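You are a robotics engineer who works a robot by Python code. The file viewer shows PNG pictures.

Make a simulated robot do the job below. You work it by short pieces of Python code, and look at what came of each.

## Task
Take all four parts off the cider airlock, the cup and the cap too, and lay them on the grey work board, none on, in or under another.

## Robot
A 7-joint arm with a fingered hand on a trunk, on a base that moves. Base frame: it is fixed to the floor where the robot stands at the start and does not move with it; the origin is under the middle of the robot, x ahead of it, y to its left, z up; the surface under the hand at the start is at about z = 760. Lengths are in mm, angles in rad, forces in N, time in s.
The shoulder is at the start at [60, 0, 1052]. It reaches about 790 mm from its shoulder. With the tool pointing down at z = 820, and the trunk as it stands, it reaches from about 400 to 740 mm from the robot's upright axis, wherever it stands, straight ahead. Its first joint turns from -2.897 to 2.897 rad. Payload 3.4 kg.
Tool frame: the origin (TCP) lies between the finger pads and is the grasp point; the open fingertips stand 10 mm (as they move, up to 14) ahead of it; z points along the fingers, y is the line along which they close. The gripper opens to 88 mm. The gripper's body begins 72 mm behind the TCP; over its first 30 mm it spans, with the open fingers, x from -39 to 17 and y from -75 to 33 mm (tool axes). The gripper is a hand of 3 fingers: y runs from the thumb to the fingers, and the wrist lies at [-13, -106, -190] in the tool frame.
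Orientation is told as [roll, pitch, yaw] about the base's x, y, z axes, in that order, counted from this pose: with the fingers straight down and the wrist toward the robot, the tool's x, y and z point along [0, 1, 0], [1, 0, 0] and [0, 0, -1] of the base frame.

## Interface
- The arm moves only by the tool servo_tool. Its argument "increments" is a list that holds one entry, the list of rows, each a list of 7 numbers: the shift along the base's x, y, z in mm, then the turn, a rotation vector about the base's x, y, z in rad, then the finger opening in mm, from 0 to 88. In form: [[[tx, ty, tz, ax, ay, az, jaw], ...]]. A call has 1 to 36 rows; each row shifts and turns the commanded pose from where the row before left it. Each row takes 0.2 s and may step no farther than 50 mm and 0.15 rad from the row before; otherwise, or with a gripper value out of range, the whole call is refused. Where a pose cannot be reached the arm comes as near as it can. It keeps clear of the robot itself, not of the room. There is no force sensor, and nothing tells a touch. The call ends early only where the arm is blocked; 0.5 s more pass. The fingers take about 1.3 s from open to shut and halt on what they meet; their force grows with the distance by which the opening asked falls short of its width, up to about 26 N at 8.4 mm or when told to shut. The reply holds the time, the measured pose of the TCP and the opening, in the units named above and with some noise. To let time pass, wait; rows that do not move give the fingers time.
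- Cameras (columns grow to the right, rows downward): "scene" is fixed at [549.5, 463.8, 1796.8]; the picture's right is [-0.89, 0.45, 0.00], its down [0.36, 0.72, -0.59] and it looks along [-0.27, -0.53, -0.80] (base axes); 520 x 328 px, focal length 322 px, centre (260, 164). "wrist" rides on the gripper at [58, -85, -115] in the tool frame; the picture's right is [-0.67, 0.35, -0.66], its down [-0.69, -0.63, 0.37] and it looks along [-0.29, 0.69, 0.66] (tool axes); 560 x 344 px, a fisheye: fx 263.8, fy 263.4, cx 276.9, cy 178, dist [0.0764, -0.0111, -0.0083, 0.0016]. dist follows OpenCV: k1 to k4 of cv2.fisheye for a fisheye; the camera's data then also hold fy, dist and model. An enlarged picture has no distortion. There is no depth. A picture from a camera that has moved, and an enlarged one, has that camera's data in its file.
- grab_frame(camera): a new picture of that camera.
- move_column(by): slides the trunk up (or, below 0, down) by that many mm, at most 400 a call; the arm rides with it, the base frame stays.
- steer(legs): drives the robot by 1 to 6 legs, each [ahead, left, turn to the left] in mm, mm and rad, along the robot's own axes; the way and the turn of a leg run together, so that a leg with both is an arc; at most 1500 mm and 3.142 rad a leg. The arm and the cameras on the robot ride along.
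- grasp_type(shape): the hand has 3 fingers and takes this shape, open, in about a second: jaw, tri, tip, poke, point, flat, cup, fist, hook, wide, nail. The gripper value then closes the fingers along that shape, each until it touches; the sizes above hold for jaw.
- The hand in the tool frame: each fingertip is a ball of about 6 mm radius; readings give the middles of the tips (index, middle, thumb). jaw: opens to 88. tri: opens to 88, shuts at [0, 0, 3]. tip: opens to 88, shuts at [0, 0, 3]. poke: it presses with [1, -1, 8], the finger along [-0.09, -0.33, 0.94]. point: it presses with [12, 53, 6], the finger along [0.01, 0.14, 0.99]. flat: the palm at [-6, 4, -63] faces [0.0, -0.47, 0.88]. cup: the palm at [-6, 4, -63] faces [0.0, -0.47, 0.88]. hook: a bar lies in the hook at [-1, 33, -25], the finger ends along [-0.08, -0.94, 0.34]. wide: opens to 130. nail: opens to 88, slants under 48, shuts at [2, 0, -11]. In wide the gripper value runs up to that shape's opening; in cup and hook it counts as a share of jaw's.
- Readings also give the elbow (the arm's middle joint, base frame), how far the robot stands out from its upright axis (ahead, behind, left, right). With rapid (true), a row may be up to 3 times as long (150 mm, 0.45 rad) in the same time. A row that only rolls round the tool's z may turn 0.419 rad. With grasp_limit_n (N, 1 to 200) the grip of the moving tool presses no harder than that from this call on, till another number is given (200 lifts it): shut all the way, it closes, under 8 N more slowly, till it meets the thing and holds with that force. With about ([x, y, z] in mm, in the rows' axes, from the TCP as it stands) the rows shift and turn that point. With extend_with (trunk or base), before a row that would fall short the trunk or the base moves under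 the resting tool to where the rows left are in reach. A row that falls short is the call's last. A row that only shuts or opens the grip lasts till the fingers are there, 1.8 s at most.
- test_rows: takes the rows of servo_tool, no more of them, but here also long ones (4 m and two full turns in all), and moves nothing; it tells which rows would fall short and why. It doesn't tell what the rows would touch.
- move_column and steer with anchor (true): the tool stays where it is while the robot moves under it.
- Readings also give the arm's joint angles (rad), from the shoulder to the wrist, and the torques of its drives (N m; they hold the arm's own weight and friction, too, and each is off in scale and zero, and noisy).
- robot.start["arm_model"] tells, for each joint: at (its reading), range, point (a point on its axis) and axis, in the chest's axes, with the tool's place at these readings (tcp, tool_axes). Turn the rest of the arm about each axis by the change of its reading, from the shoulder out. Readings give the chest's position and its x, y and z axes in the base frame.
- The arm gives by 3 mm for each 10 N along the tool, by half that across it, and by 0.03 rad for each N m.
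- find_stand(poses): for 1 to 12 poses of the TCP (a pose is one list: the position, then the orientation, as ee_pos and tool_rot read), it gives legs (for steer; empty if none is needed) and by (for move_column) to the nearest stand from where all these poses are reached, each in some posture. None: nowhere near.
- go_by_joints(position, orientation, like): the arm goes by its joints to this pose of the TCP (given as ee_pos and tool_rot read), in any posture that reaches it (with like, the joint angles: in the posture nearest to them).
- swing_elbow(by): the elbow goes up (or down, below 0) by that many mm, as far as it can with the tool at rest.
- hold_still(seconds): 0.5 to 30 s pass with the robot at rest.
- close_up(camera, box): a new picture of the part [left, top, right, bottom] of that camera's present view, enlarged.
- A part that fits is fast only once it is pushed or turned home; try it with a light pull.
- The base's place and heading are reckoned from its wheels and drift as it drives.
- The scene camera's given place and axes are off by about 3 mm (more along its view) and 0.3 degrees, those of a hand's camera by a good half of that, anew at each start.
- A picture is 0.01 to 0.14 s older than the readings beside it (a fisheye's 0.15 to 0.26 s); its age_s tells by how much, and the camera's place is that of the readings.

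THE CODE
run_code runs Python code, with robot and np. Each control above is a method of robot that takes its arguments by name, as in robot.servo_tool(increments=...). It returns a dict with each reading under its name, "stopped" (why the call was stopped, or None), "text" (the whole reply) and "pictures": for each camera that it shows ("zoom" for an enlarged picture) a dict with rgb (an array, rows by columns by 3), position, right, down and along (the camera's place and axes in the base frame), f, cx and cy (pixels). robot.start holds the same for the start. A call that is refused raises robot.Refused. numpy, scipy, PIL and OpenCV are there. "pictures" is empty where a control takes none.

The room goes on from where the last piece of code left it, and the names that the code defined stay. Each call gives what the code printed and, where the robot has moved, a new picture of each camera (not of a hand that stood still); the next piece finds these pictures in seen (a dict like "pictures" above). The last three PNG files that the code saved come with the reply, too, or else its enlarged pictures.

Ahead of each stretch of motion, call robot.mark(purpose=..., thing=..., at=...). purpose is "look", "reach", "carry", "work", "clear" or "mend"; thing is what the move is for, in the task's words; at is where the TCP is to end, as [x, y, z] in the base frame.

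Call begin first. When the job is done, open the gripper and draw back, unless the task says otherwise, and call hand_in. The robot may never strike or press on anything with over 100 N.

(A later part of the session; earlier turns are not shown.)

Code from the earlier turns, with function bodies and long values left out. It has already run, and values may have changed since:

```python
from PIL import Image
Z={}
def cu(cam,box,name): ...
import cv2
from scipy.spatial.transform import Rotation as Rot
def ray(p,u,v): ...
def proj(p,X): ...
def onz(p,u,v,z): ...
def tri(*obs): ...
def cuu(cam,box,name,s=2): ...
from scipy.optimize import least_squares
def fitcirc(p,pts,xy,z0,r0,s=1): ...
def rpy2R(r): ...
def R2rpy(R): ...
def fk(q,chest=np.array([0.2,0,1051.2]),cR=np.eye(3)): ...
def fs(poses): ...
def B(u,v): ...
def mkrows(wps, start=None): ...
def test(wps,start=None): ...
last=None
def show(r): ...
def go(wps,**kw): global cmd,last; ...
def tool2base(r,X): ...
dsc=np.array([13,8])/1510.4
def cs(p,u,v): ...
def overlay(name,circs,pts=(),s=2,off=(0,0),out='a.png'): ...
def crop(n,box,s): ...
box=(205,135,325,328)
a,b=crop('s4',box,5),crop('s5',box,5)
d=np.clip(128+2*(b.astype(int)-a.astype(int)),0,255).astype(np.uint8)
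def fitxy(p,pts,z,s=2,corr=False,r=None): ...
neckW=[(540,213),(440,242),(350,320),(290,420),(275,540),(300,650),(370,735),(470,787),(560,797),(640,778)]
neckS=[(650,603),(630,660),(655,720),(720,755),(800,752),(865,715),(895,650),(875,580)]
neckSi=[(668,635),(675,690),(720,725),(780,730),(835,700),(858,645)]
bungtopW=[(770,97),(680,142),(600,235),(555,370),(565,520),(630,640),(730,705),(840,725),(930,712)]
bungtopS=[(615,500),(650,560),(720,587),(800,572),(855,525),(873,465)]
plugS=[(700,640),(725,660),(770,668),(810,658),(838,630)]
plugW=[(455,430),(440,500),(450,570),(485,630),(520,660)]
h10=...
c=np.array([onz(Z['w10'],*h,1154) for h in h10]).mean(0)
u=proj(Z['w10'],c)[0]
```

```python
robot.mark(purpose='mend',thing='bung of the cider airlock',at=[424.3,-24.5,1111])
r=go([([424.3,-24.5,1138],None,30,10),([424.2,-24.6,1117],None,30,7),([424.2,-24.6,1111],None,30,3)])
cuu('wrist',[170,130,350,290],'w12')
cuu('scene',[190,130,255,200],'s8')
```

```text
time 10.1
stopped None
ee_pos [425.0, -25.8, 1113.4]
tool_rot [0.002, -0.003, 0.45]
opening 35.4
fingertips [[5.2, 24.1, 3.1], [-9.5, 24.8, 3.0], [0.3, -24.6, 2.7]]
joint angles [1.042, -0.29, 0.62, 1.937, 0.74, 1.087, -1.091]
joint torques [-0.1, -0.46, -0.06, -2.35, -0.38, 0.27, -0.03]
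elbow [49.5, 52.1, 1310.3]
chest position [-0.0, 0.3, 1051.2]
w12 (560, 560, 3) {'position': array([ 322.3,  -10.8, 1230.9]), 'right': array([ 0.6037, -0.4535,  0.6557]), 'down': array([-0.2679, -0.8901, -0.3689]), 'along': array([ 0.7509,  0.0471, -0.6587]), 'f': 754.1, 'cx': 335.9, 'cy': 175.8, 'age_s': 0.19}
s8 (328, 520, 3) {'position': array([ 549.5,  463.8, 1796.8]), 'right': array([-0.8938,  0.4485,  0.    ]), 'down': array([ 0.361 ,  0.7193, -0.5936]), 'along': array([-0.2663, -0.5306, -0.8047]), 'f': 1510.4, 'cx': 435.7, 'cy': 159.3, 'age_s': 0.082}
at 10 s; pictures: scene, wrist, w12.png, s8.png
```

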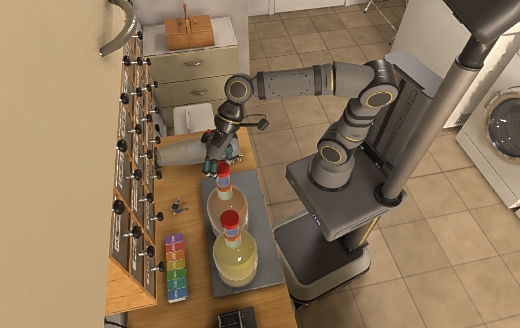

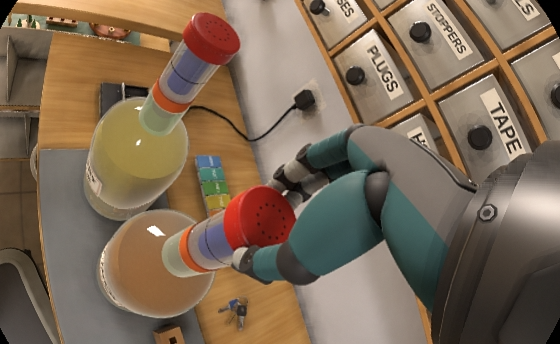

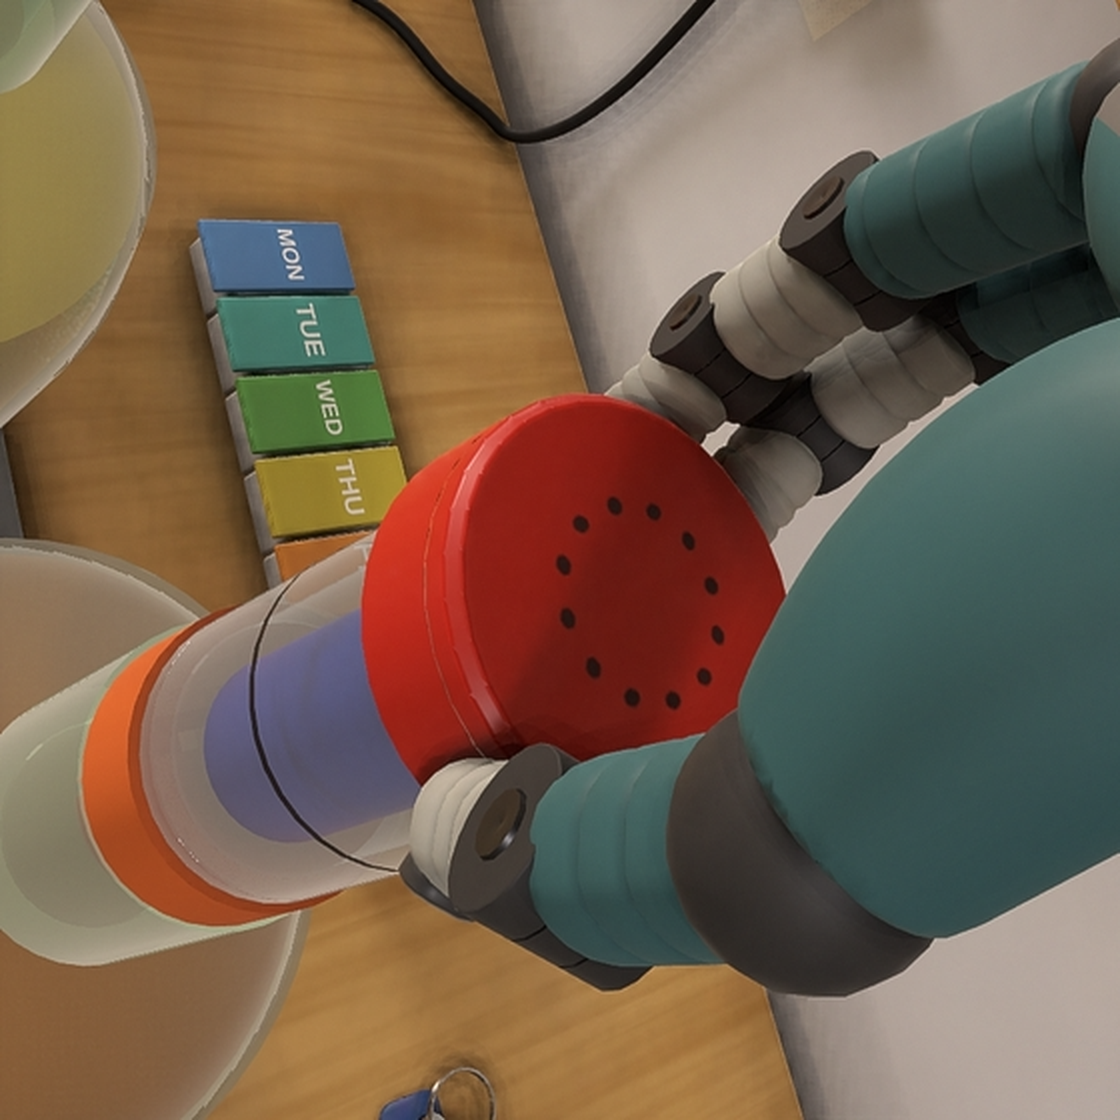

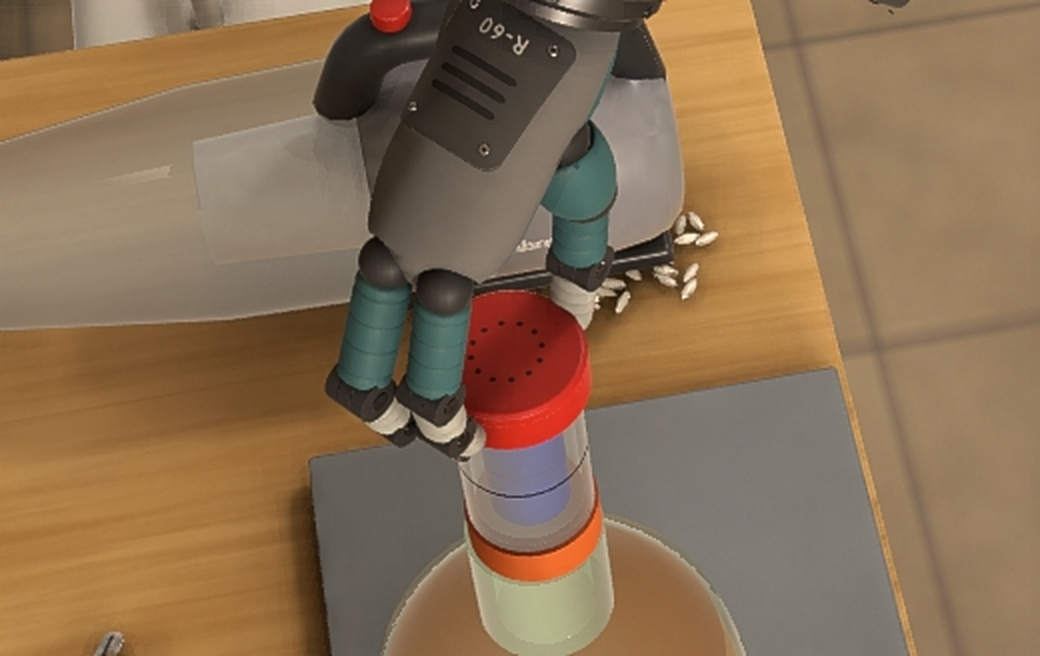

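```python
robot.mark(purpose='mend',thing='cap of the cider airlock',at=[424.5,-24.8,1118.5])
r=go([([424.2,-24.6,1115],None,54,4),(None,None,54),([424.2,-24.6,1118.5],None,54,4)])
print(r['opening'])
r=go([(None,None,30),(None,None,30)],grasp_limit_n=6)
cuu('wrist',[170,130,350,290],'w13')
cuu('scene',[190,130,255,200],'s9')
```

```text
time 11.3
stopped None
ee_pos [425.0, -25.2, 1118.3]
tool_rot [0.003, 0.003, 0.452]
opening 53.7
fingertips [[5.1, 32.2, 3.7], [-9.0, 33.3, 3.0], [0.2, -33.3, 3.4]]
joint angles [1.042, -0.284, 0.62, 1.92, 0.73, 1.1, -1.079]
joint torques [0.23, -2.47, -0.95, -5.0, 0.44, -0.16, -0.02]
elbow [57.4, 49.7, 1308.1]
chest position [0.4, 0.4, 1051.0]
53.7
time 12.7
stopped None
ee_pos [425.1, -25.1, 1118.0]
tool_rot [0.003, 0.003, 0.452]
opening 39.8
fingertips [[4.7, 24.9, 2.7], [-8.9, 26.4, 3.2], [-0.5, -25.8, 2.2]]
joint angles [1.04, -0.284, 0.62, 1.922, 0.73, 1.098, -1.08]
joint torques [0.14, -2.52, -1.1, -5.17, 0.46, -0.19, 0.01]
elbow [52.8, 52.1, 1308.6]
chest position [0.5, 0.4, 1051.0]
w13 (560, 560, 3) {'position': array([ 323.1,  -11.5, 1233.6]), 'right': array([ 0.6072, -0.4528,  0.6529]), 'down': array([-0.2678, -0.8903, -0.3683]), 'along': array([ 0.748 ,  0.0487, -0.6619]), 'f': 754.1, 'cx': 335.9, 'cy': 175.8, 'age_s': 0.178}
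s9 (328, 520, 3) {'position': array([ 549.5,  463.8, 1796.8]), 'right': array([-0.8938,  0.4485,  0.    ]), 'down': array([ 0.361 ,  0.7193, -0.5936]), 'along': array([-0.2663, -0.5306, -0.8047]), 'f': 1510.4, 'cx': 435.7, 'cy': 159.3, 'age_s': 0.07}
at 13 s; pictures: scene, wrist, w13.png, s9.png
```

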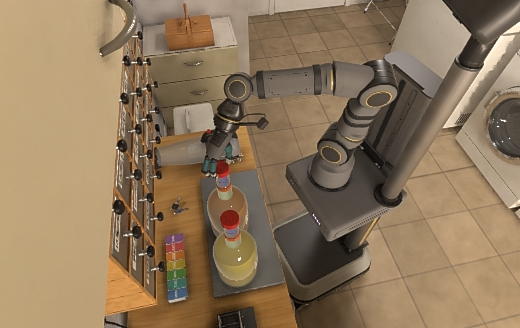

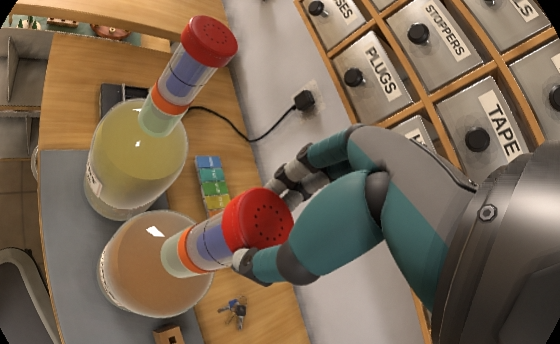

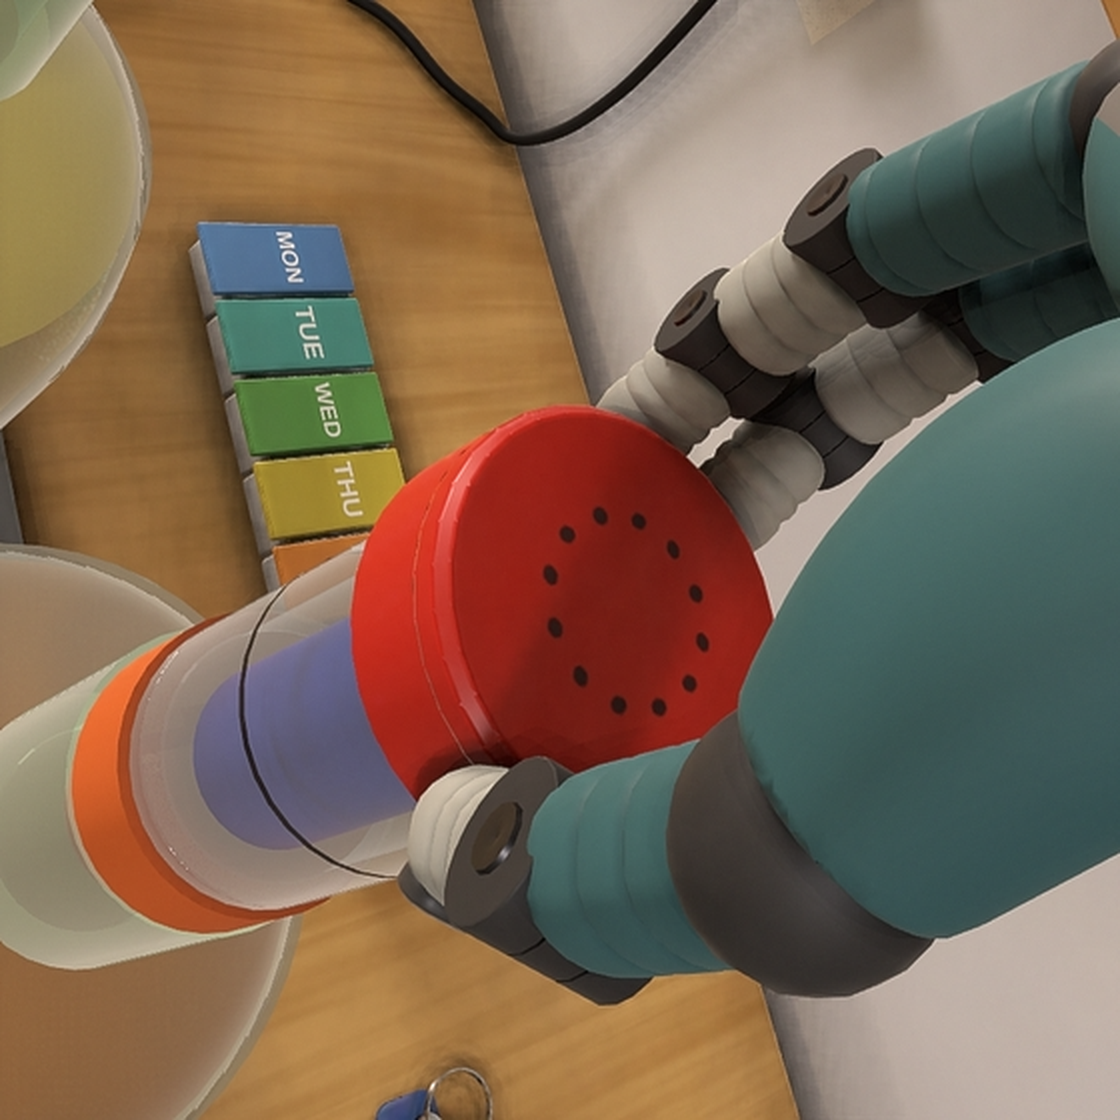

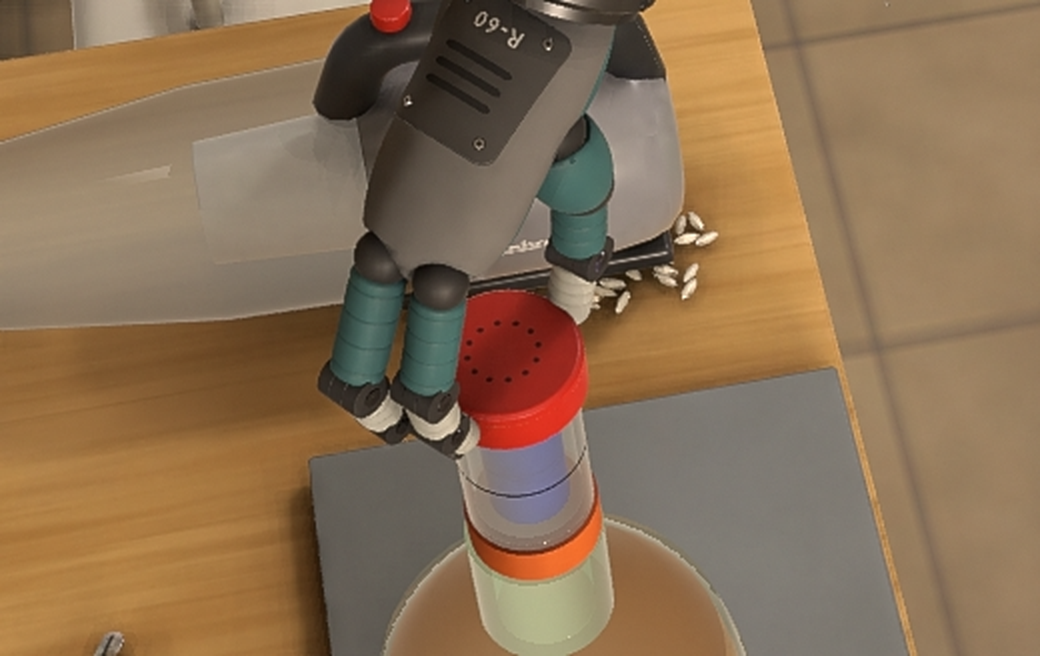

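```python
robot.mark(purpose='work',thing='cap of the cider airlock',at=[424.5,-24.8,1129])
r=go([([424.2,-24.6,1129],None,30,2.1)])
cuu('wrist',[150,150,330,310],'w14')
cuu('scene',[190,130,255,200],'s10')
```

```text
time 14.3
stopped None
ee_pos [423.9, -25.1, 1129.6]
tool_rot [0.003, 0.003, 0.45]
opening 38.9
fingertips [[5.7, 25.5, 2.6], [-8.9, 26.4, 3.2], [0.2, -26.0, 2.9]]
joint angles [1.04, -0.29, 0.611, 1.887, 0.721, 1.133, -1.059]
joint torques [0.04, -2.25, -0.93, -5.43, 0.41, -0.13, 0.03]
elbow [54.5, 51.2, 1307.2]
chest position [0.5, 0.4, 1051.1]
w14 (560, 560, 3) {'position': array([ 322.8,   -9.7, 1245.7]), 'right': array([ 0.6071, -0.4532,  0.6528]), 'down': array([-0.2683, -0.8901, -0.3684]), 'along': array([ 0.748 ,  0.0486, -0.662 ]), 'f': 726.7, 'cx': 401.2, 'cy': 112.1, 'age_s': 0.181}
s10 (328, 520, 3) {'position': array([ 549.5,  463.8, 1796.8]), 'right': array([-0.8938,  0.4485,  0.    ]), 'down': array([ 0.361 ,  0.7193, -0.5936]), 'along': array([-0.2663, -0.5306, -0.8047]), 'f': 1510.4, 'cx': 435.7, 'cy': 159.3, 'age_s': 0.073}
at 14 s; pictures: scene, wrist, w14.png, s10.png
```

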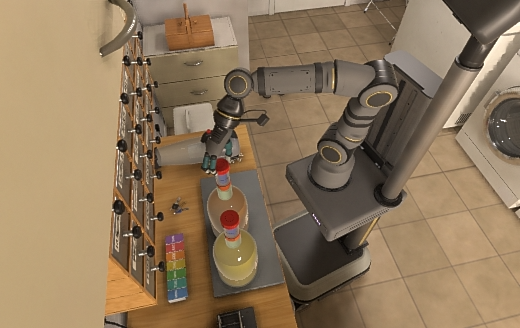

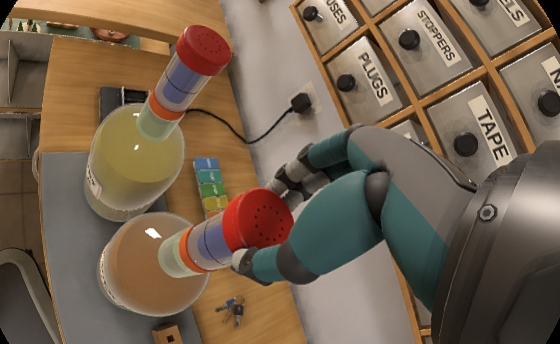

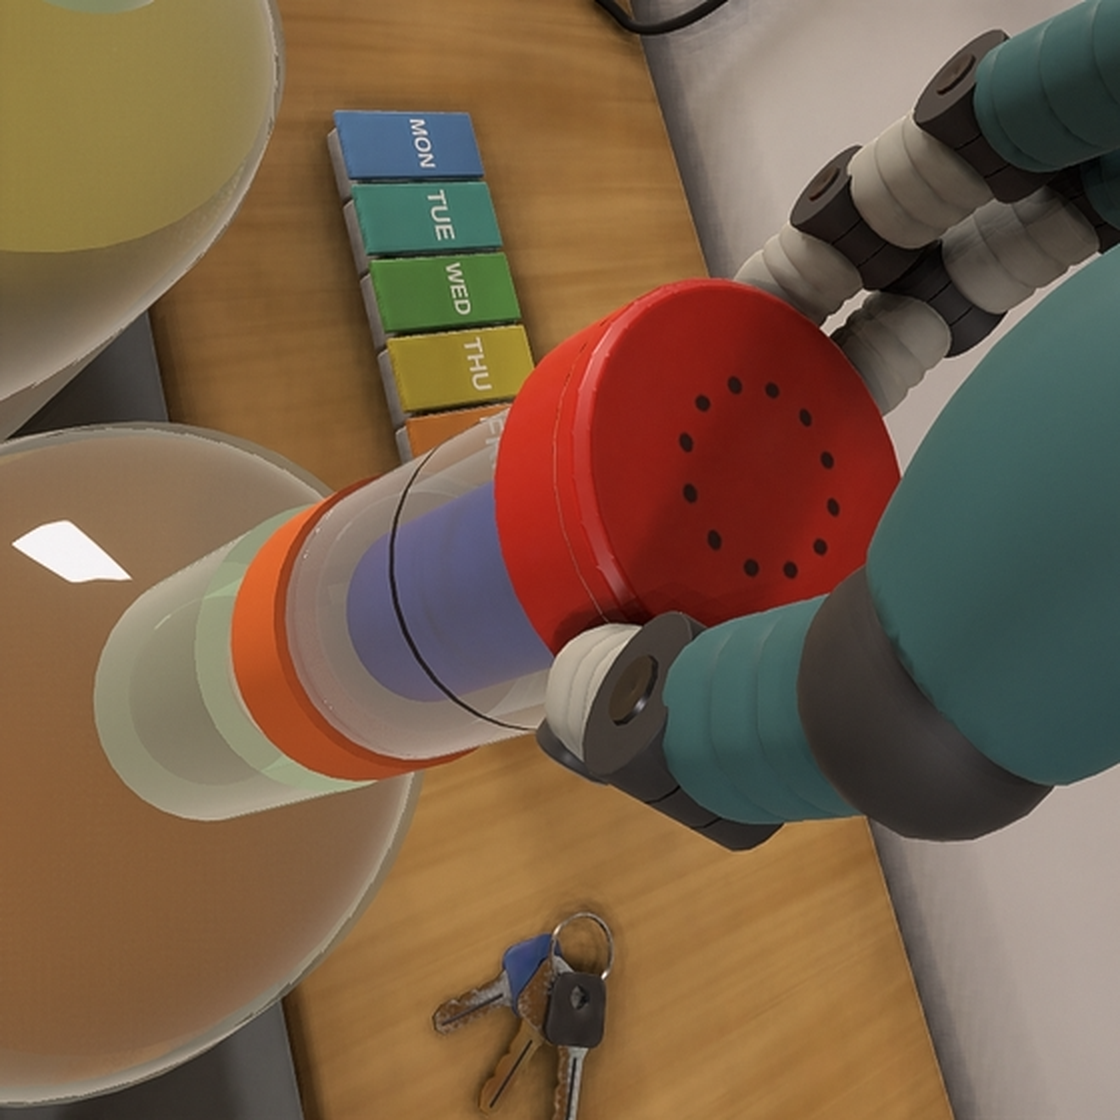

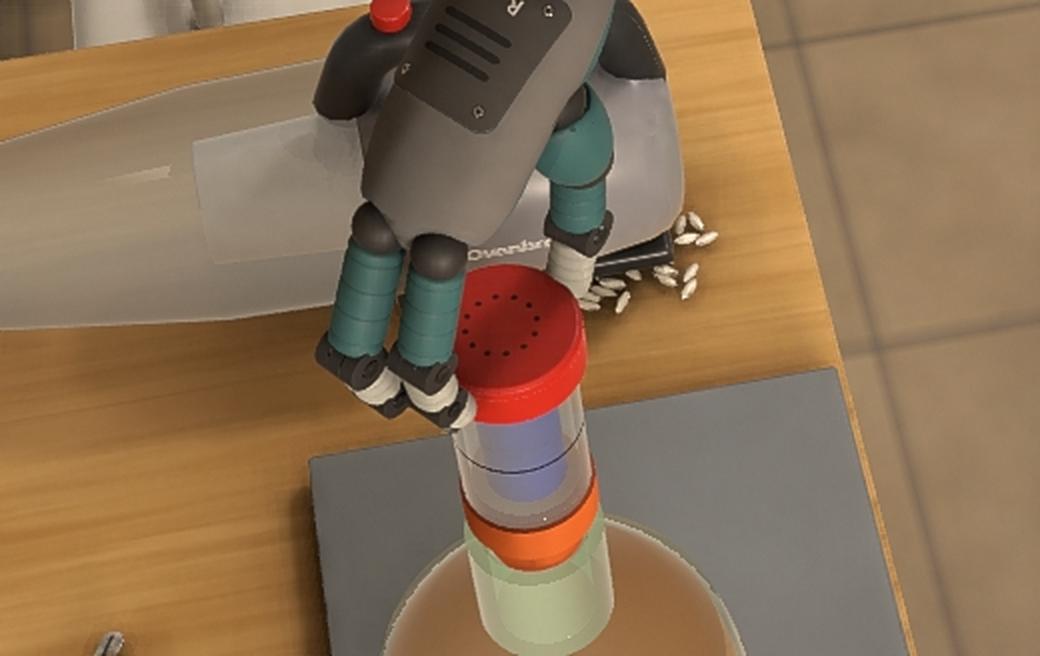

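```python
def jac(q):
    p0,R0_,_=fk(q);J=np.zeros((6,7))
    for i in range(7):
        d=np.array(q,float);d[i]+=1e-4;p,R,_=fk(d)
        J[:3,i]=(p-p0)/1e-4/1000;J[3:,i]=Rot.from_matrix(R@R0_.T).as_rotvec()/1e-4
    return J
T0=np.array([0.1,-2.45,-1.0,-5.15,0.46,-0.18,0.0])
def force(r,T=None):
    J=jac(r['joint angles']);dT=np.array(r['joint torques'])-(T0 if T is None else T)
    return np.linalg.lstsq(J[:3].T,dT,rcond=None)[0].round(1)
print(jac(last['joint angles'])[:3].round(3))
robot.mark(purpose='mend',thing='bung of the cider airlock',at=[424.5,-24.8,1108])
r=go([([424.4,-24.6,1119],None,30,5),([424.4,-24.6,1107],None,30,3)],grasp_limit_n=200)
print('force on the world',force(r))
cuu('scene',[190,130,255,200],'s11')
cuu('wrist',[150,150,330,310],'w15')
```

```text
[[-0.025  0.039  0.043 -0.172  0.089 -0.172 -0.004]
 [-0.364 -0.067  0.36   0.016  0.163  0.125  0.031]
 [-0.    -0.206 -0.086 -0.362  0.092 -0.042  0.008]]
time 16.3
stopped None
ee_pos [424.6, -24.4, 1114.4]
tool_rot [0.0, -0.007, 0.449]
opening 35.9
fingertips [[5.2, 24.2, 3.0], [-9.8, 24.2, 2.9], [-0.9, -24.8, 2.5]]
joint angles [1.025, -0.284, 0.607, 1.937, 0.735, 1.08, -1.089]
joint torques [-0.17, 1.25, 0.67, 0.88, -1.09, 0.67, -0.12]
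elbow [51.5, 51.0, 1314.2]
chest position [-0.9, 0.2, 1051.9]
force on the world [  0.2   0.7 -16.9]
s11 (328, 520, 3) {'position': array([ 549.5,  463.8, 1796.8]), 'right': array([-0.8938,  0.4485,  0.    ]), 'down': array([ 0.361 ,  0.7193, -0.5936]), 'along': array([-0.2663, -0.5306, -0.8047]), 'f': 1510.4, 'cx': 435.7, 'cy': 159.3, 'age_s': 0.076}
w15 (560, 560, 3) {'position': array([ 321.9,  -10.3, 1230.2]), 'right': array([ 0.6006, -0.4542,  0.6581]), 'down': array([-0.2661, -0.8896, -0.3711]), 'along': array([ 0.7541,  0.0478, -0.655 ]), 'f': 726.7, 'cx': 401.2, 'cy': 112.1, 'age_s': 0.184}
at 16 s; pictures: scene, wrist, s11.png, w15.png
```

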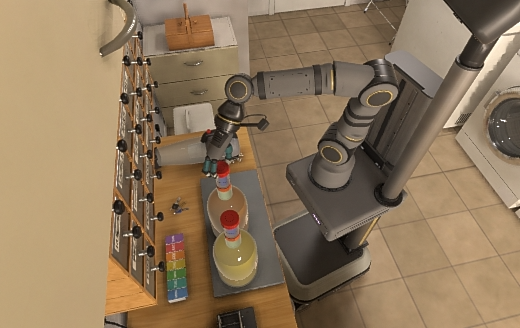

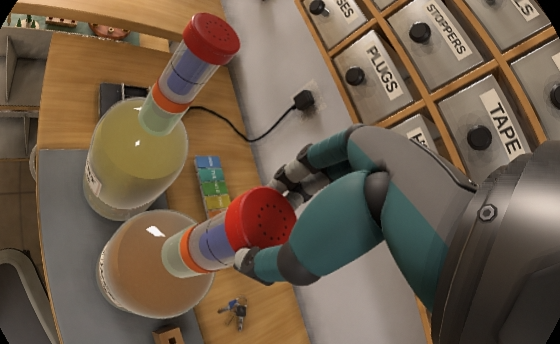

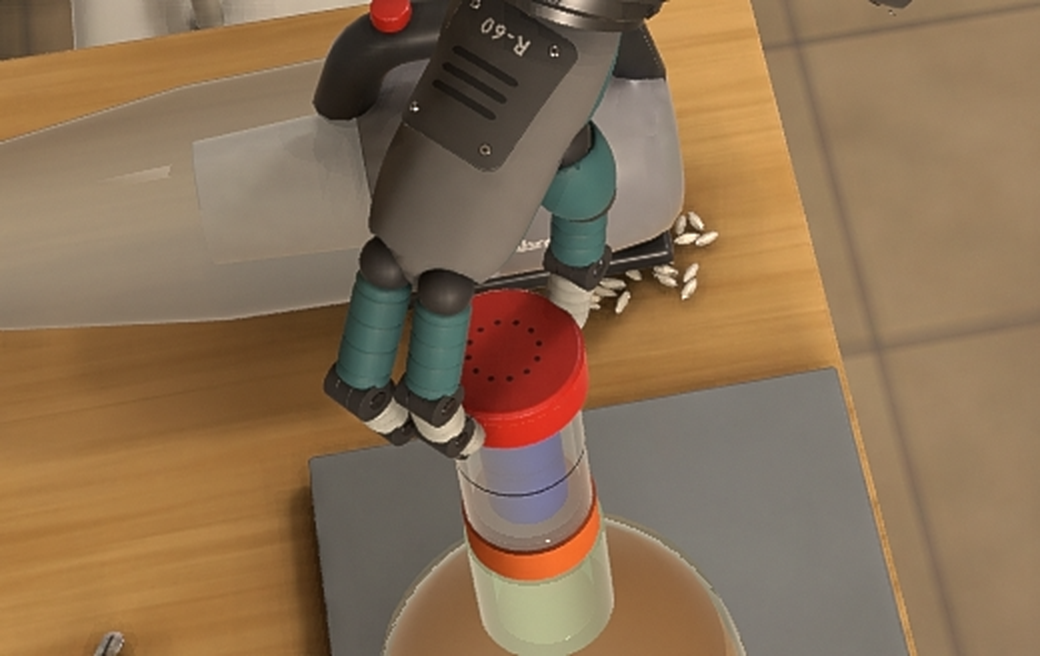

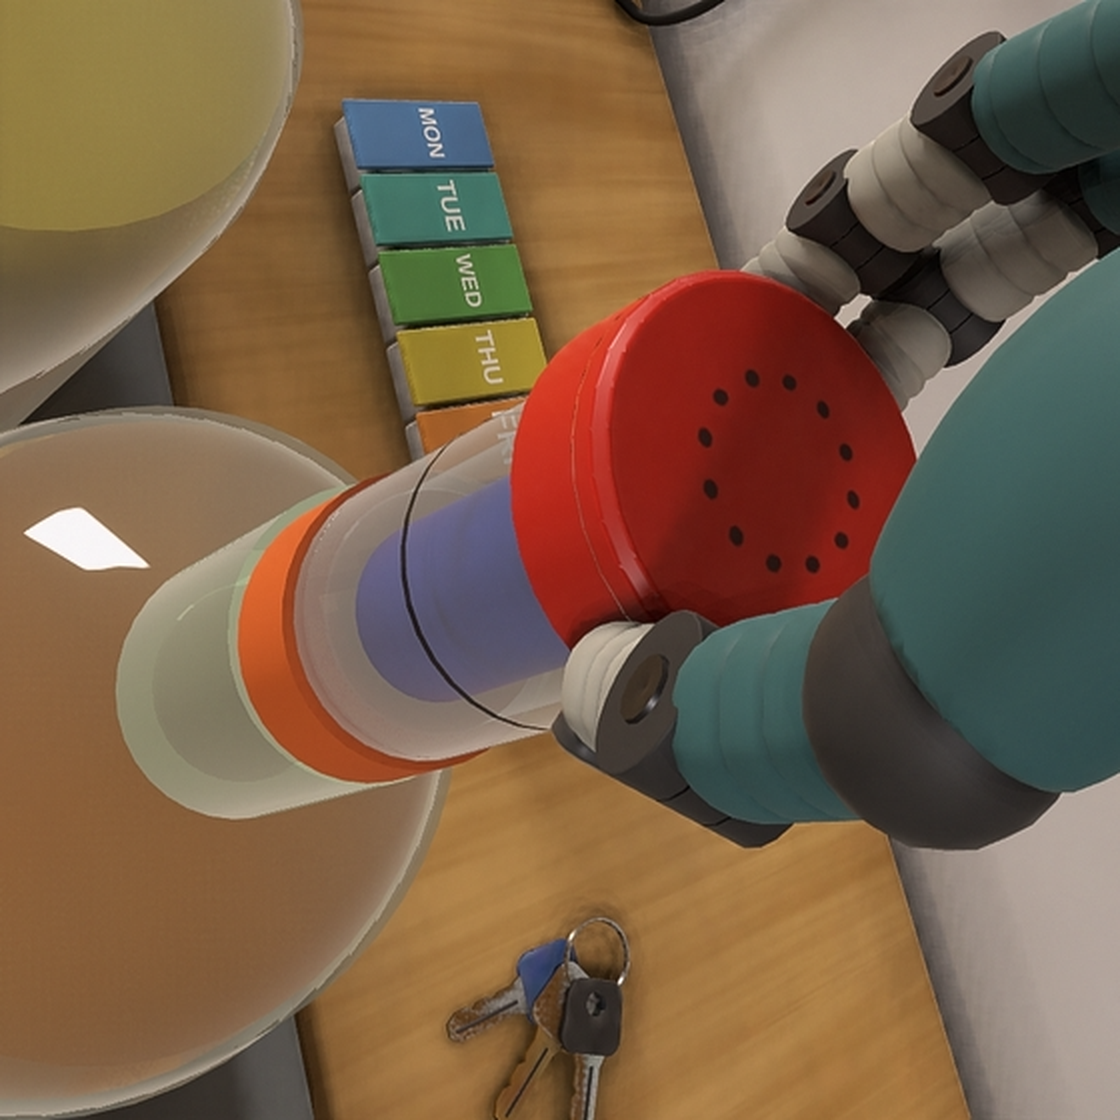

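```python
r=go([([424.4,-24.6,1100],None,30,3.5)])
print('force',force(r))
cu('scene',[190,130,255,200],'s12')
r=go([([424.4,-24.6,1113],None,30,6.5),([424.4,-24.6,1118],None,30,2.5)],grasp_limit_n=12)
print('force',force(r))
cuu('scene',[190,130,255,200],'s13')
a,b,c=crop('s11',box,5),crop('s12',box,5),crop('s13',box,5)
Image.fromarray(np.hstack([a,b,c])).save('a.png')
```

```text
time 17.3
stopped None
ee_pos [425.5, -25.2, 1110.3]
tool_rot [-0.001, -0.008, 0.449]
opening 36.5
fingertips [[6.4, 24.1, 3.4], [-9.0, 23.1, 1.6], [-0.9, -24.8, 2.5]]
joint angles [1.021, -0.279, 0.609, 1.948, 0.738, 1.063, -1.094]
joint torques [-0.44, 2.53, 1.08, 3.83, -1.74, 0.69, -0.29]
elbow [52.3, 48.1, 1307.8]
chest position [-1.9, 0.7, 1051.3]
force [ -0.1   0.7 -24.1]
s12 (328, 520, 3) {'position': array([ 549.5,  463.8, 1796.8]), 'right': array([-0.8938,  0.4485,  0.    ]), 'down': array([ 0.361 ,  0.7193, -0.5936]), 'along': array([-0.2663, -0.5306, -0.8047]), 'f': 1510.4, 'cx': 435.7, 'cy': 159.3, 'age_s': 0.078}
time 18.6
stopped None
ee_pos [424.9, -25.4, 1118.4]
tool_rot [0.004, 0.002, 0.454]
opening 35.6
fingertips [[6.4, 24.1, 3.4], [-9.1, 23.8, 2.8], [0.3, -24.9, 2.6]]
joint angles [1.019, -0.281, 0.6, 1.918, 0.721, 1.096, -1.075]
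joint torques [0.24, -2.31, -0.98, -5.55, 0.39, -0.14, 0.02]
elbow [52.3, 48.1, 1307.8]
chest position [-0.4, -0.8, 1051.5]
force [ 0.6 -0.2  0.3]
s13 (328, 520, 3) {'position': array([ 549.5,  463.8, 1796.8]), 'right': array([-0.8938,  0.4485,  0.    ]), 'down': array([ 0.361 ,  0.7193, -0.5936]), 'along': array([-0.2663, -0.5306, -0.8047]), 'f': 1510.4, 'cx': 435.7, 'cy': 159.3, 'age_s': 0.08}
at 19 s; pictures: scene, wrist, s12.png, s13.png, a.png
```

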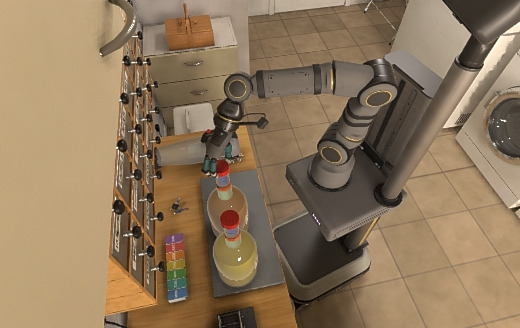

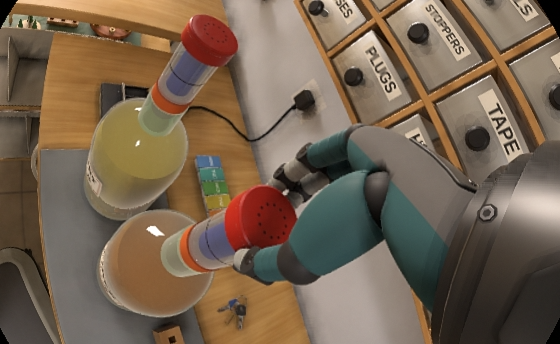

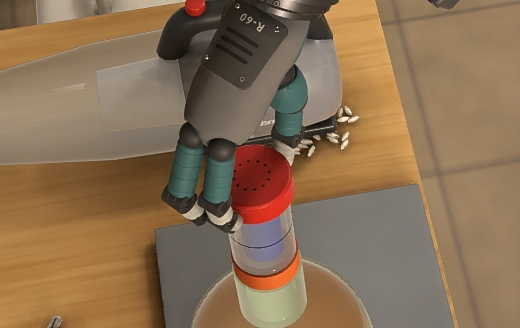

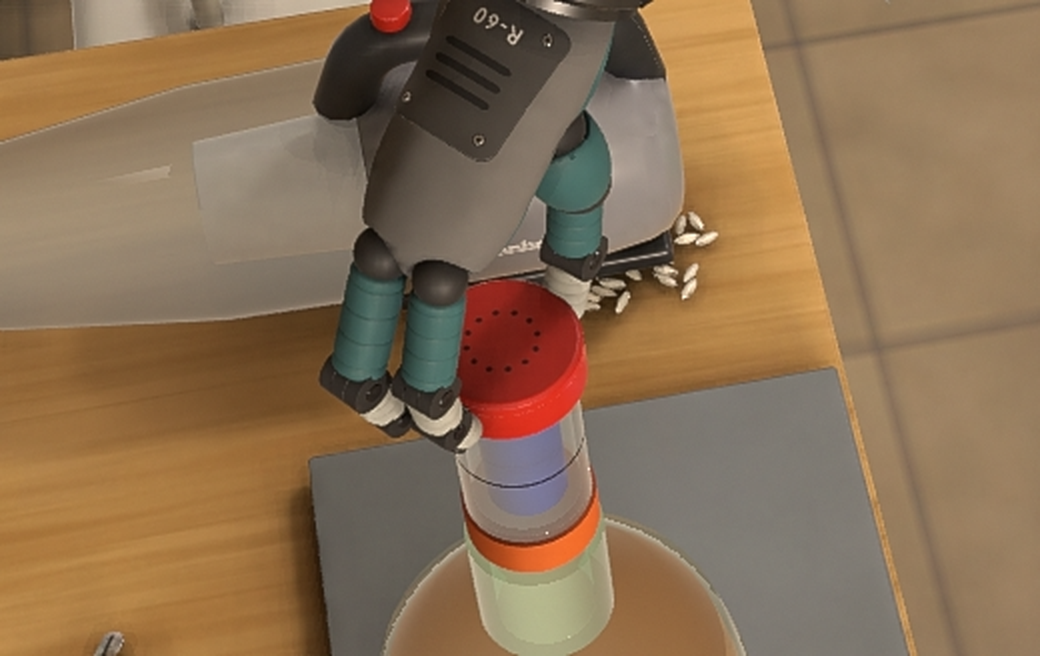

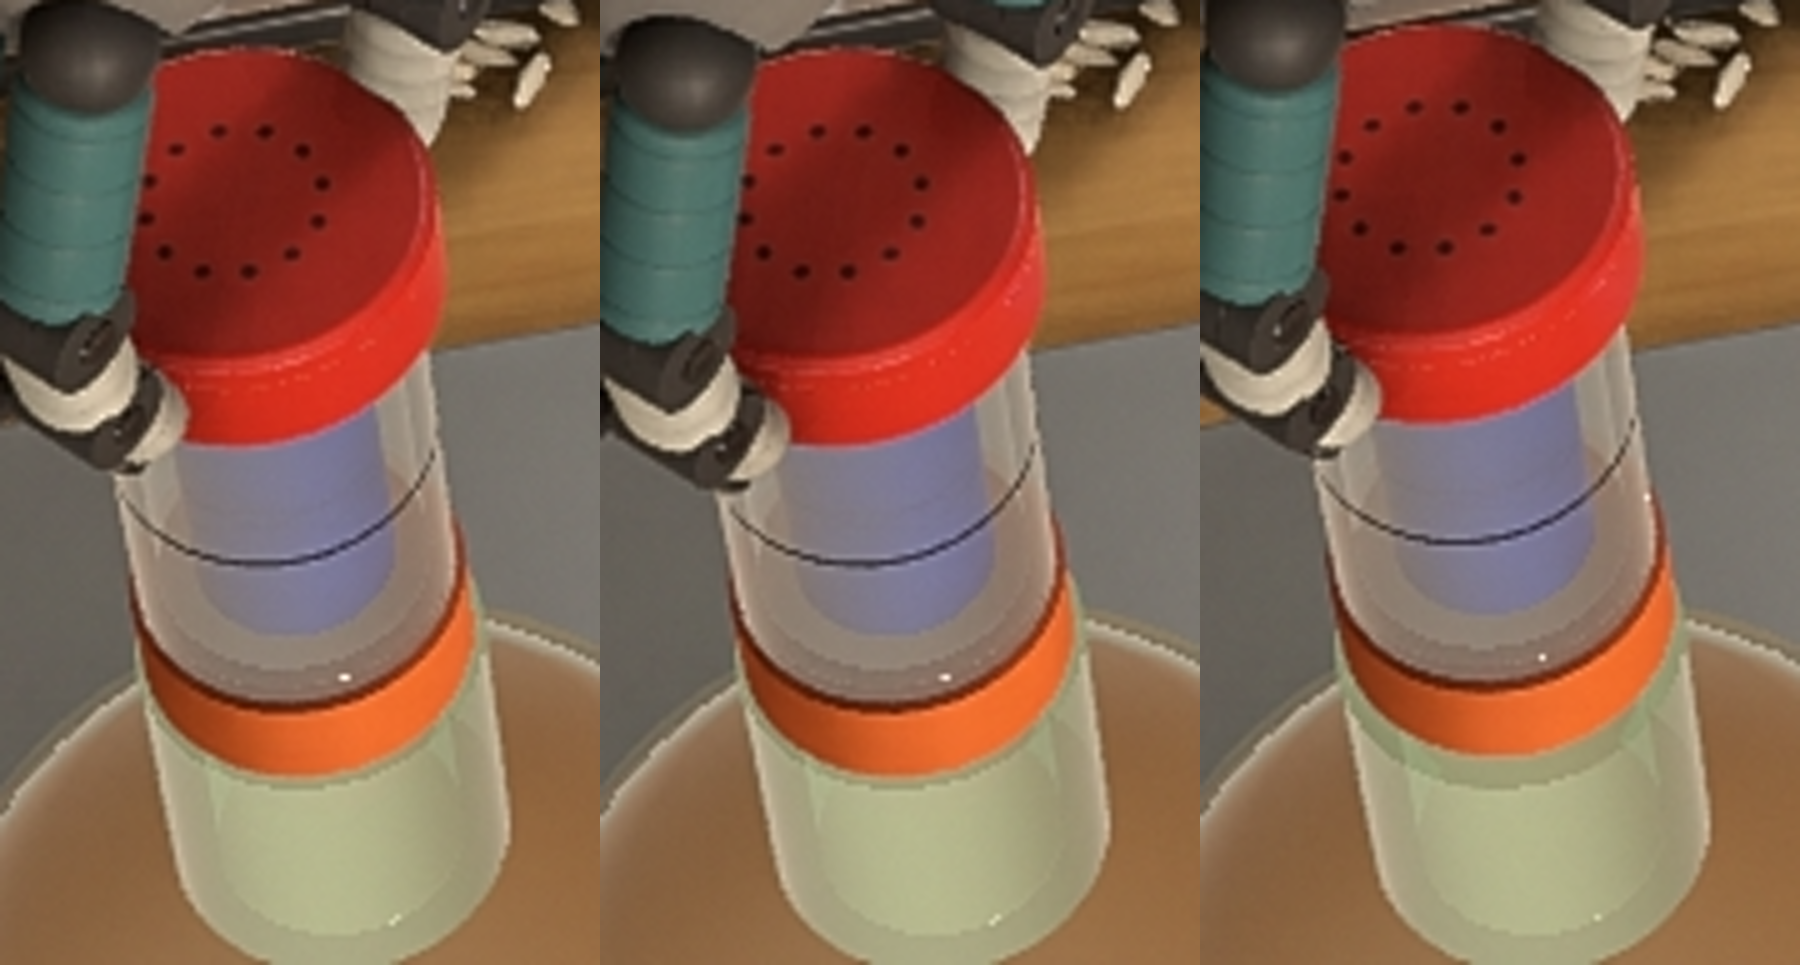

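```python
def holes_of(p,guess,rad):
    im=p['rgb'].astype(float);g=im[...,0]
    bg=cv2.medianBlur(p['rgb'][...,0].copy(),15).astype(float)
    m=((bg-g)>35)&(bg>1.8*cv2.medianBlur(p['rgb'][...,1].copy(),15))
    n,l,st,ce=cv2.connectedComponentsWithStats(m.astype(np.uint8))
    return np.array([c for c,s in zip(ce[1:],st[1:]) if 12<s[4]<120 and np.hypot(*(c-guess))<rad])
def capcam(p,guess):
    H=holes_of(p,np.array(guess)/2,70)
    def f(a):
        P=np.array([onz(p,*h,a[2])[:2] for h in H]);return np.linalg.norm(P-a[:2],axis=1)-10.0
    q=least_squares(f,[425,-24,p['position'][2]-110]).x
    d=q-p['position'];return len(H),q.round(2),np.array([d@p['right'],d@p['down'],d@p['along']]).round(2)
cuu('wrist',[150,150,330,310],'w16')
for n,g in[('w9',(642,603)),('w10',(813,440)),('w12',(640,603)),('w13',(626,612)),('w14',(760,478)),('w15',(779,471)),('w16',(779,471))]:
    print(n,capcam(Z[n],g))
```

```text
w16 (560, 560, 3) {'position': array([ 323.6,  -11.4, 1236. ]), 'right': array([ 0.6078, -0.452 ,  0.6529]), 'down': array([-0.2679, -0.8907, -0.3673]), 'along': array([ 0.7475,  0.0483, -0.6624]), 'f': 726.7, 'cx': 401.2, 'cy': 112.1, 'age_s': 0.188}
w9 (12, array([ 428.66,  -23.87, 1122.29]), array([ -2.67,  24.96, 151.04]))
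w10 (12, array([ 426.81,  -24.16, 1152.21]), array([ -3.21,  25.22, 150.73]))
w12 (12, array([ 425.75,  -24.34, 1121.85]), array([ -2.92,  24.56, 148.88]))
w13 (12, array([ 427.46,  -25.24, 1120.25]), array([ -4.42,  26.03, 152.42]))
w14 (12, array([ 426.64,  -23.7 , 1132.81]), array([ -4.31,  26.2 , 151.73]))
w15 (12, array([ 426.4 ,  -24.52, 1121.69]), array([ -2.19,  25.11, 149.2 ]))
w16 (12, array([ 426.98,  -24.88, 1126.98]), array([ -2.25,  24.36, 148.84]))
at 19 s; pictures: w16.png
```

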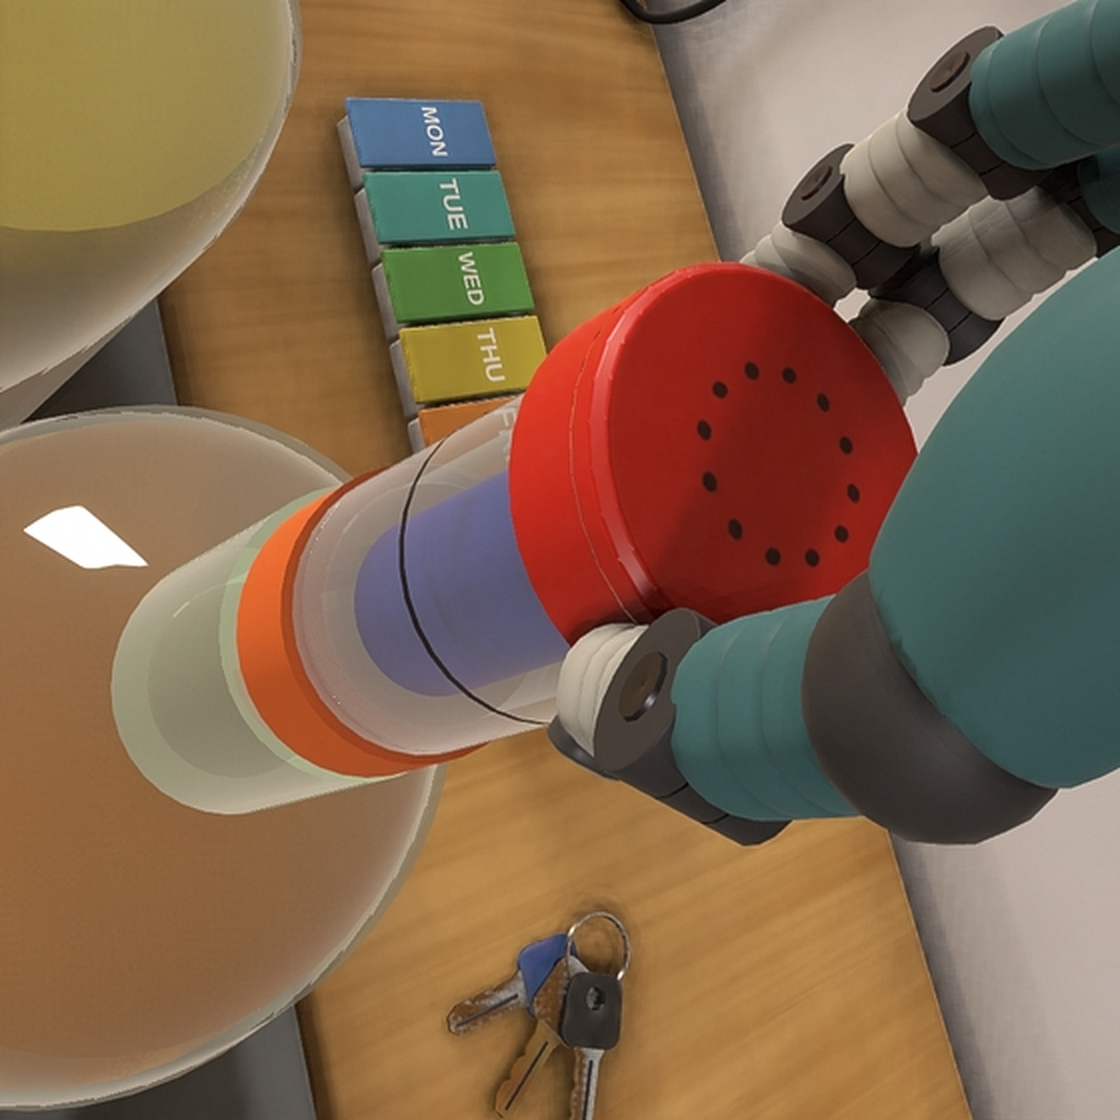

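```python
from scipy.ndimage import map_coordinates,gaussian_filter
def edgepts(p,c,rad,angs,score,w=6,sign=1):
    im=gaussian_filter(score(p['rgb'].astype(float)),0.6);out=[]
    for a in angs:
        d=np.array([np.cos(a),np.sin(a),0]);u0=proj(p,np.array(c)+rad*d)[0]
        t=proj(p,np.array(c)+rad*np.array([np.cos(a+.01),np.sin(a+.01),0]))[0]-u0;n=np.array([t[1],-t[0]]);n/=np.linalg.norm(n)
        if n@(u0-proj(p,c)[0])<0:n=-n
        s=np.arange(-w,w+.01,0.1);v=map_coordinates(im,[u0[1]+s*n[1],u0[0]+s*n[0]],order=3)
        g=-sign*np.gradient(v);i=np.argmax(g);out.append(u0+s[i]*n)
    return np.array(out)
org=lambda a:(a[...,0]-a[...,2])/(a.sum(2)+1)
red=lambda a:(a[...,0]-a[...,1])/(a.sum(2)+1)
for n in('s4','s5','s8','s9','s11','s12','s13'):
    p=dict(Z[n]);p['cx']=p['cx']+dsc[0]*p['f'];p['cy']=p['cy']+dsc[1]*p['f']
    E=edgepts(p,[426,-24.5,1033],20.2,np.radians(np.arange(15,135,4)),red,w=4)
    F=edgepts(p,[426,-24.5,1107],22.5,np.radians(np.arange(60,135,4)),red,w=4)
    print(n,'flange',[fitxy(p,E,1033,1,r=20.2)],'cap',fitxy(p,F,1107,1,r=22.5))
for n in('w7','w9','w12','w13','w15','w16'):
    p=Z[n]
    E=edgepts(p,[425.5,-24,1033],20.2,np.radians(np.arange(110,235,4)),red,w=6)
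    N=edgepts(p,[425.5,-24,989],21.2,np.radians(np.arange(110,235,4)),lambda a:-red(a),w=6)
    print(n,'flange',fitxy(p,E,1033,1,r=20.2),'neck base',fitxy(p,N,989,1,r=21.2))
```

```text
s4 flange [(array([426.1, -25.9]), np.float64(0.27))] cap (array([426.2, -25.3]), np.float64(0.19))
s5 flange [(array([427. , -25.3]), np.float64(0.48))] cap (array([428. , -24.2]), np.float64(0.09))
s8 flange [(array([425.5, -25.8]), np.float64(0.23))] cap (array([425.7, -25. ]), np.float64(0.17))
s9 flange [(array([425.5, -26.3]), np.float64(0.23))] cap (array([426.6, -25.5]), np.float64(0.21))
s11 flange [(array([426.1, -26.5]), np.float64(0.22))] cap (array([426.2, -25.7]), np.float64(0.12))
s12 flange [(array([426.1, -26.5]), np.float64(0.23))] cap (array([426.4, -25.7]), np.float64(0.15))
s13 flange [(array([425.1, -27.6]), np.float64(0.71))] cap (array([426. , -27.4]), np.float64(0.24))
w7 flange (array([426.7, -24.8]), np.float64(0.22)) neck base (array([426.8, -24.9]), np.float64(0.27))
w9 flange (array([427.2, -24.3]), np.float64(0.2)) neck base (array([426.9, -25.3]), np.float64(0.54))
w12 flange (array([425.8, -24.6]), np.float64(0.14)) neck base (array([427., -25.]), np.float64(0.48))
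w13 flange (array([425.2, -25.3]), np.float64(0.13)) neck base (array([426.7, -25.6]), np.float64(0.83))
w15 flange (array([426.4, -24.7]), np.float64(0.16)) neck base (array([426.7, -24. ]), np.float64(0.07))
w16 flange (array([426.6, -23.6]), np.float64(2.54)) neck base (array([427.2, -24.6]), np.float64(0.12))
at 19 s; pictures: none, as the robot has not moved
```

```python
r=go([([424.4,-24.4,1112],None,30,3),([424.4,-24.4,1105],None,30,3.5)],grasp_limit_n=200)
print('force',force(r))
cu('scene',[190,130,255,200],'s14')
r=go([([424.4,-24.4,1109],None,46,4),([424.4,-24.4,1112],None,54,4),([424.6,-24.4,1118.5],None,54,3.3)])
print('force',force(r));T0b=np.array(r['joint torques'])
cuu('scene',[190,130,255,200],'s15')
cuu('wrist',[150,150,330,310],'w17')
def sfit(n,dz=0):
    p=dict(Z[n]);p['cx']=p['cx']+dsc[0]*p['f'];p['cy']=p['cy']+dsc[1]*p['f']
    E=edgepts(p,[426,-24.5,1033],20.2,np.radians(np.arange(15,135,4)),red,w=4)
    F=edgepts(p,[426,-24.5,1107+dz],22.5,np.radians(np.arange(60,135,4)),red,w=4)
    print(n,'flange',[fitxy(p,E,1033,1,r=20.2)],'cap',fitxy(p,F,1107+dz,1,r=22.5))
sfit('s4');sfit('s14');sfit('s15')
```

```text
time 20.1
stopped None
ee_pos [424.9, -25.4, 1110.9]
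tool_rot [0.0, -0.005, 0.449]
opening 35.8
fingertips [[4.2, 23.3, 3.1], [-10.1, 23.1, 2.3], [-1.5, -24.6, 1.7]]
joint angles [1.059, -0.291, 0.637, 1.946, 0.75, 1.08, -1.103]
joint torques [0.07, 0.55, 0.27, 0.25, -1.0, 0.57, -0.12]
elbow [55.4, 50.4, 1311.4]
chest position [-1.0, 1.7, 1051.7]
force [ -0.7   0.1 -14.6]
s14 (328, 520, 3) {'position': array([ 549.5,  463.8, 1796.8]), 'right': array([-0.8938,  0.4485,  0.    ]), 'down': array([ 0.361 ,  0.7193, -0.5936]), 'along': array([-0.2663, -0.5306, -0.8047]), 'f': 1510.4, 'cx': 435.7, 'cy': 159.3, 'age_s': 0.083}
time 21.3
stopped None
ee_pos [425.2, -23.3, 1118.4]
tool_rot [0.004, 0.001, 0.452]
opening 53.0
fingertips [[4.9, 32.6, 3.3], [-9.4, 32.7, 2.8], [0.2, -33.9, 2.1]]
joint angles [1.059, -0.29, 0.635, 1.918, 0.737, 1.103, -1.08]
joint torques [0.15, -1.84, -0.84, -5.19, 0.34, -0.11, 0.01]
elbow [55.4, 50.4, 1311.4]
chest position [-1.5, 1.5, 1051.3]
force [ 1.3 -0.1 -1.2]
s15 (328, 520, 3) {'position': array([ 549.5,  463.8, 1796.8]), 'right': array([-0.8938,  0.4485,  0.    ]), 'down': array([ 0.361 ,  0.7193, -0.5936]), 'along': array([-0.2663, -0.5306, -0.8047]), 'f': 1510.4, 'cx': 435.7, 'cy': 159.3, 'age_s': 0.069}
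w17 (560, 560, 3) {'position': array([ 322.9,   -9.1, 1233.3]), 'right': array([ 0.6082, -0.4521,  0.6524]), 'down': array([-0.2677, -0.8906, -0.3676]), 'along': array([ 0.7472,  0.0489, -0.6628]), 'f': 726.7, 'cx': 401.2, 'cy': 112.1, 'age_s': 0.176}
s4 flange [(array([426.1, -25.9]), np.float64(0.27))] cap (array([426.2, -25.3]), np.float64(0.19))
s14 flange [(array([425.6, -26.2]), np.float64(0.22))] cap (array([425.8, -25.4]), np.float64(0.1))
s15 flange [(array([425.7, -26.2]), np.float64(0.27))] cap (array([425.8, -25.5]), np.float64(0.13))
at 21 s; pictures: scene, wrist, s14.png, s15.png, w17.png
```

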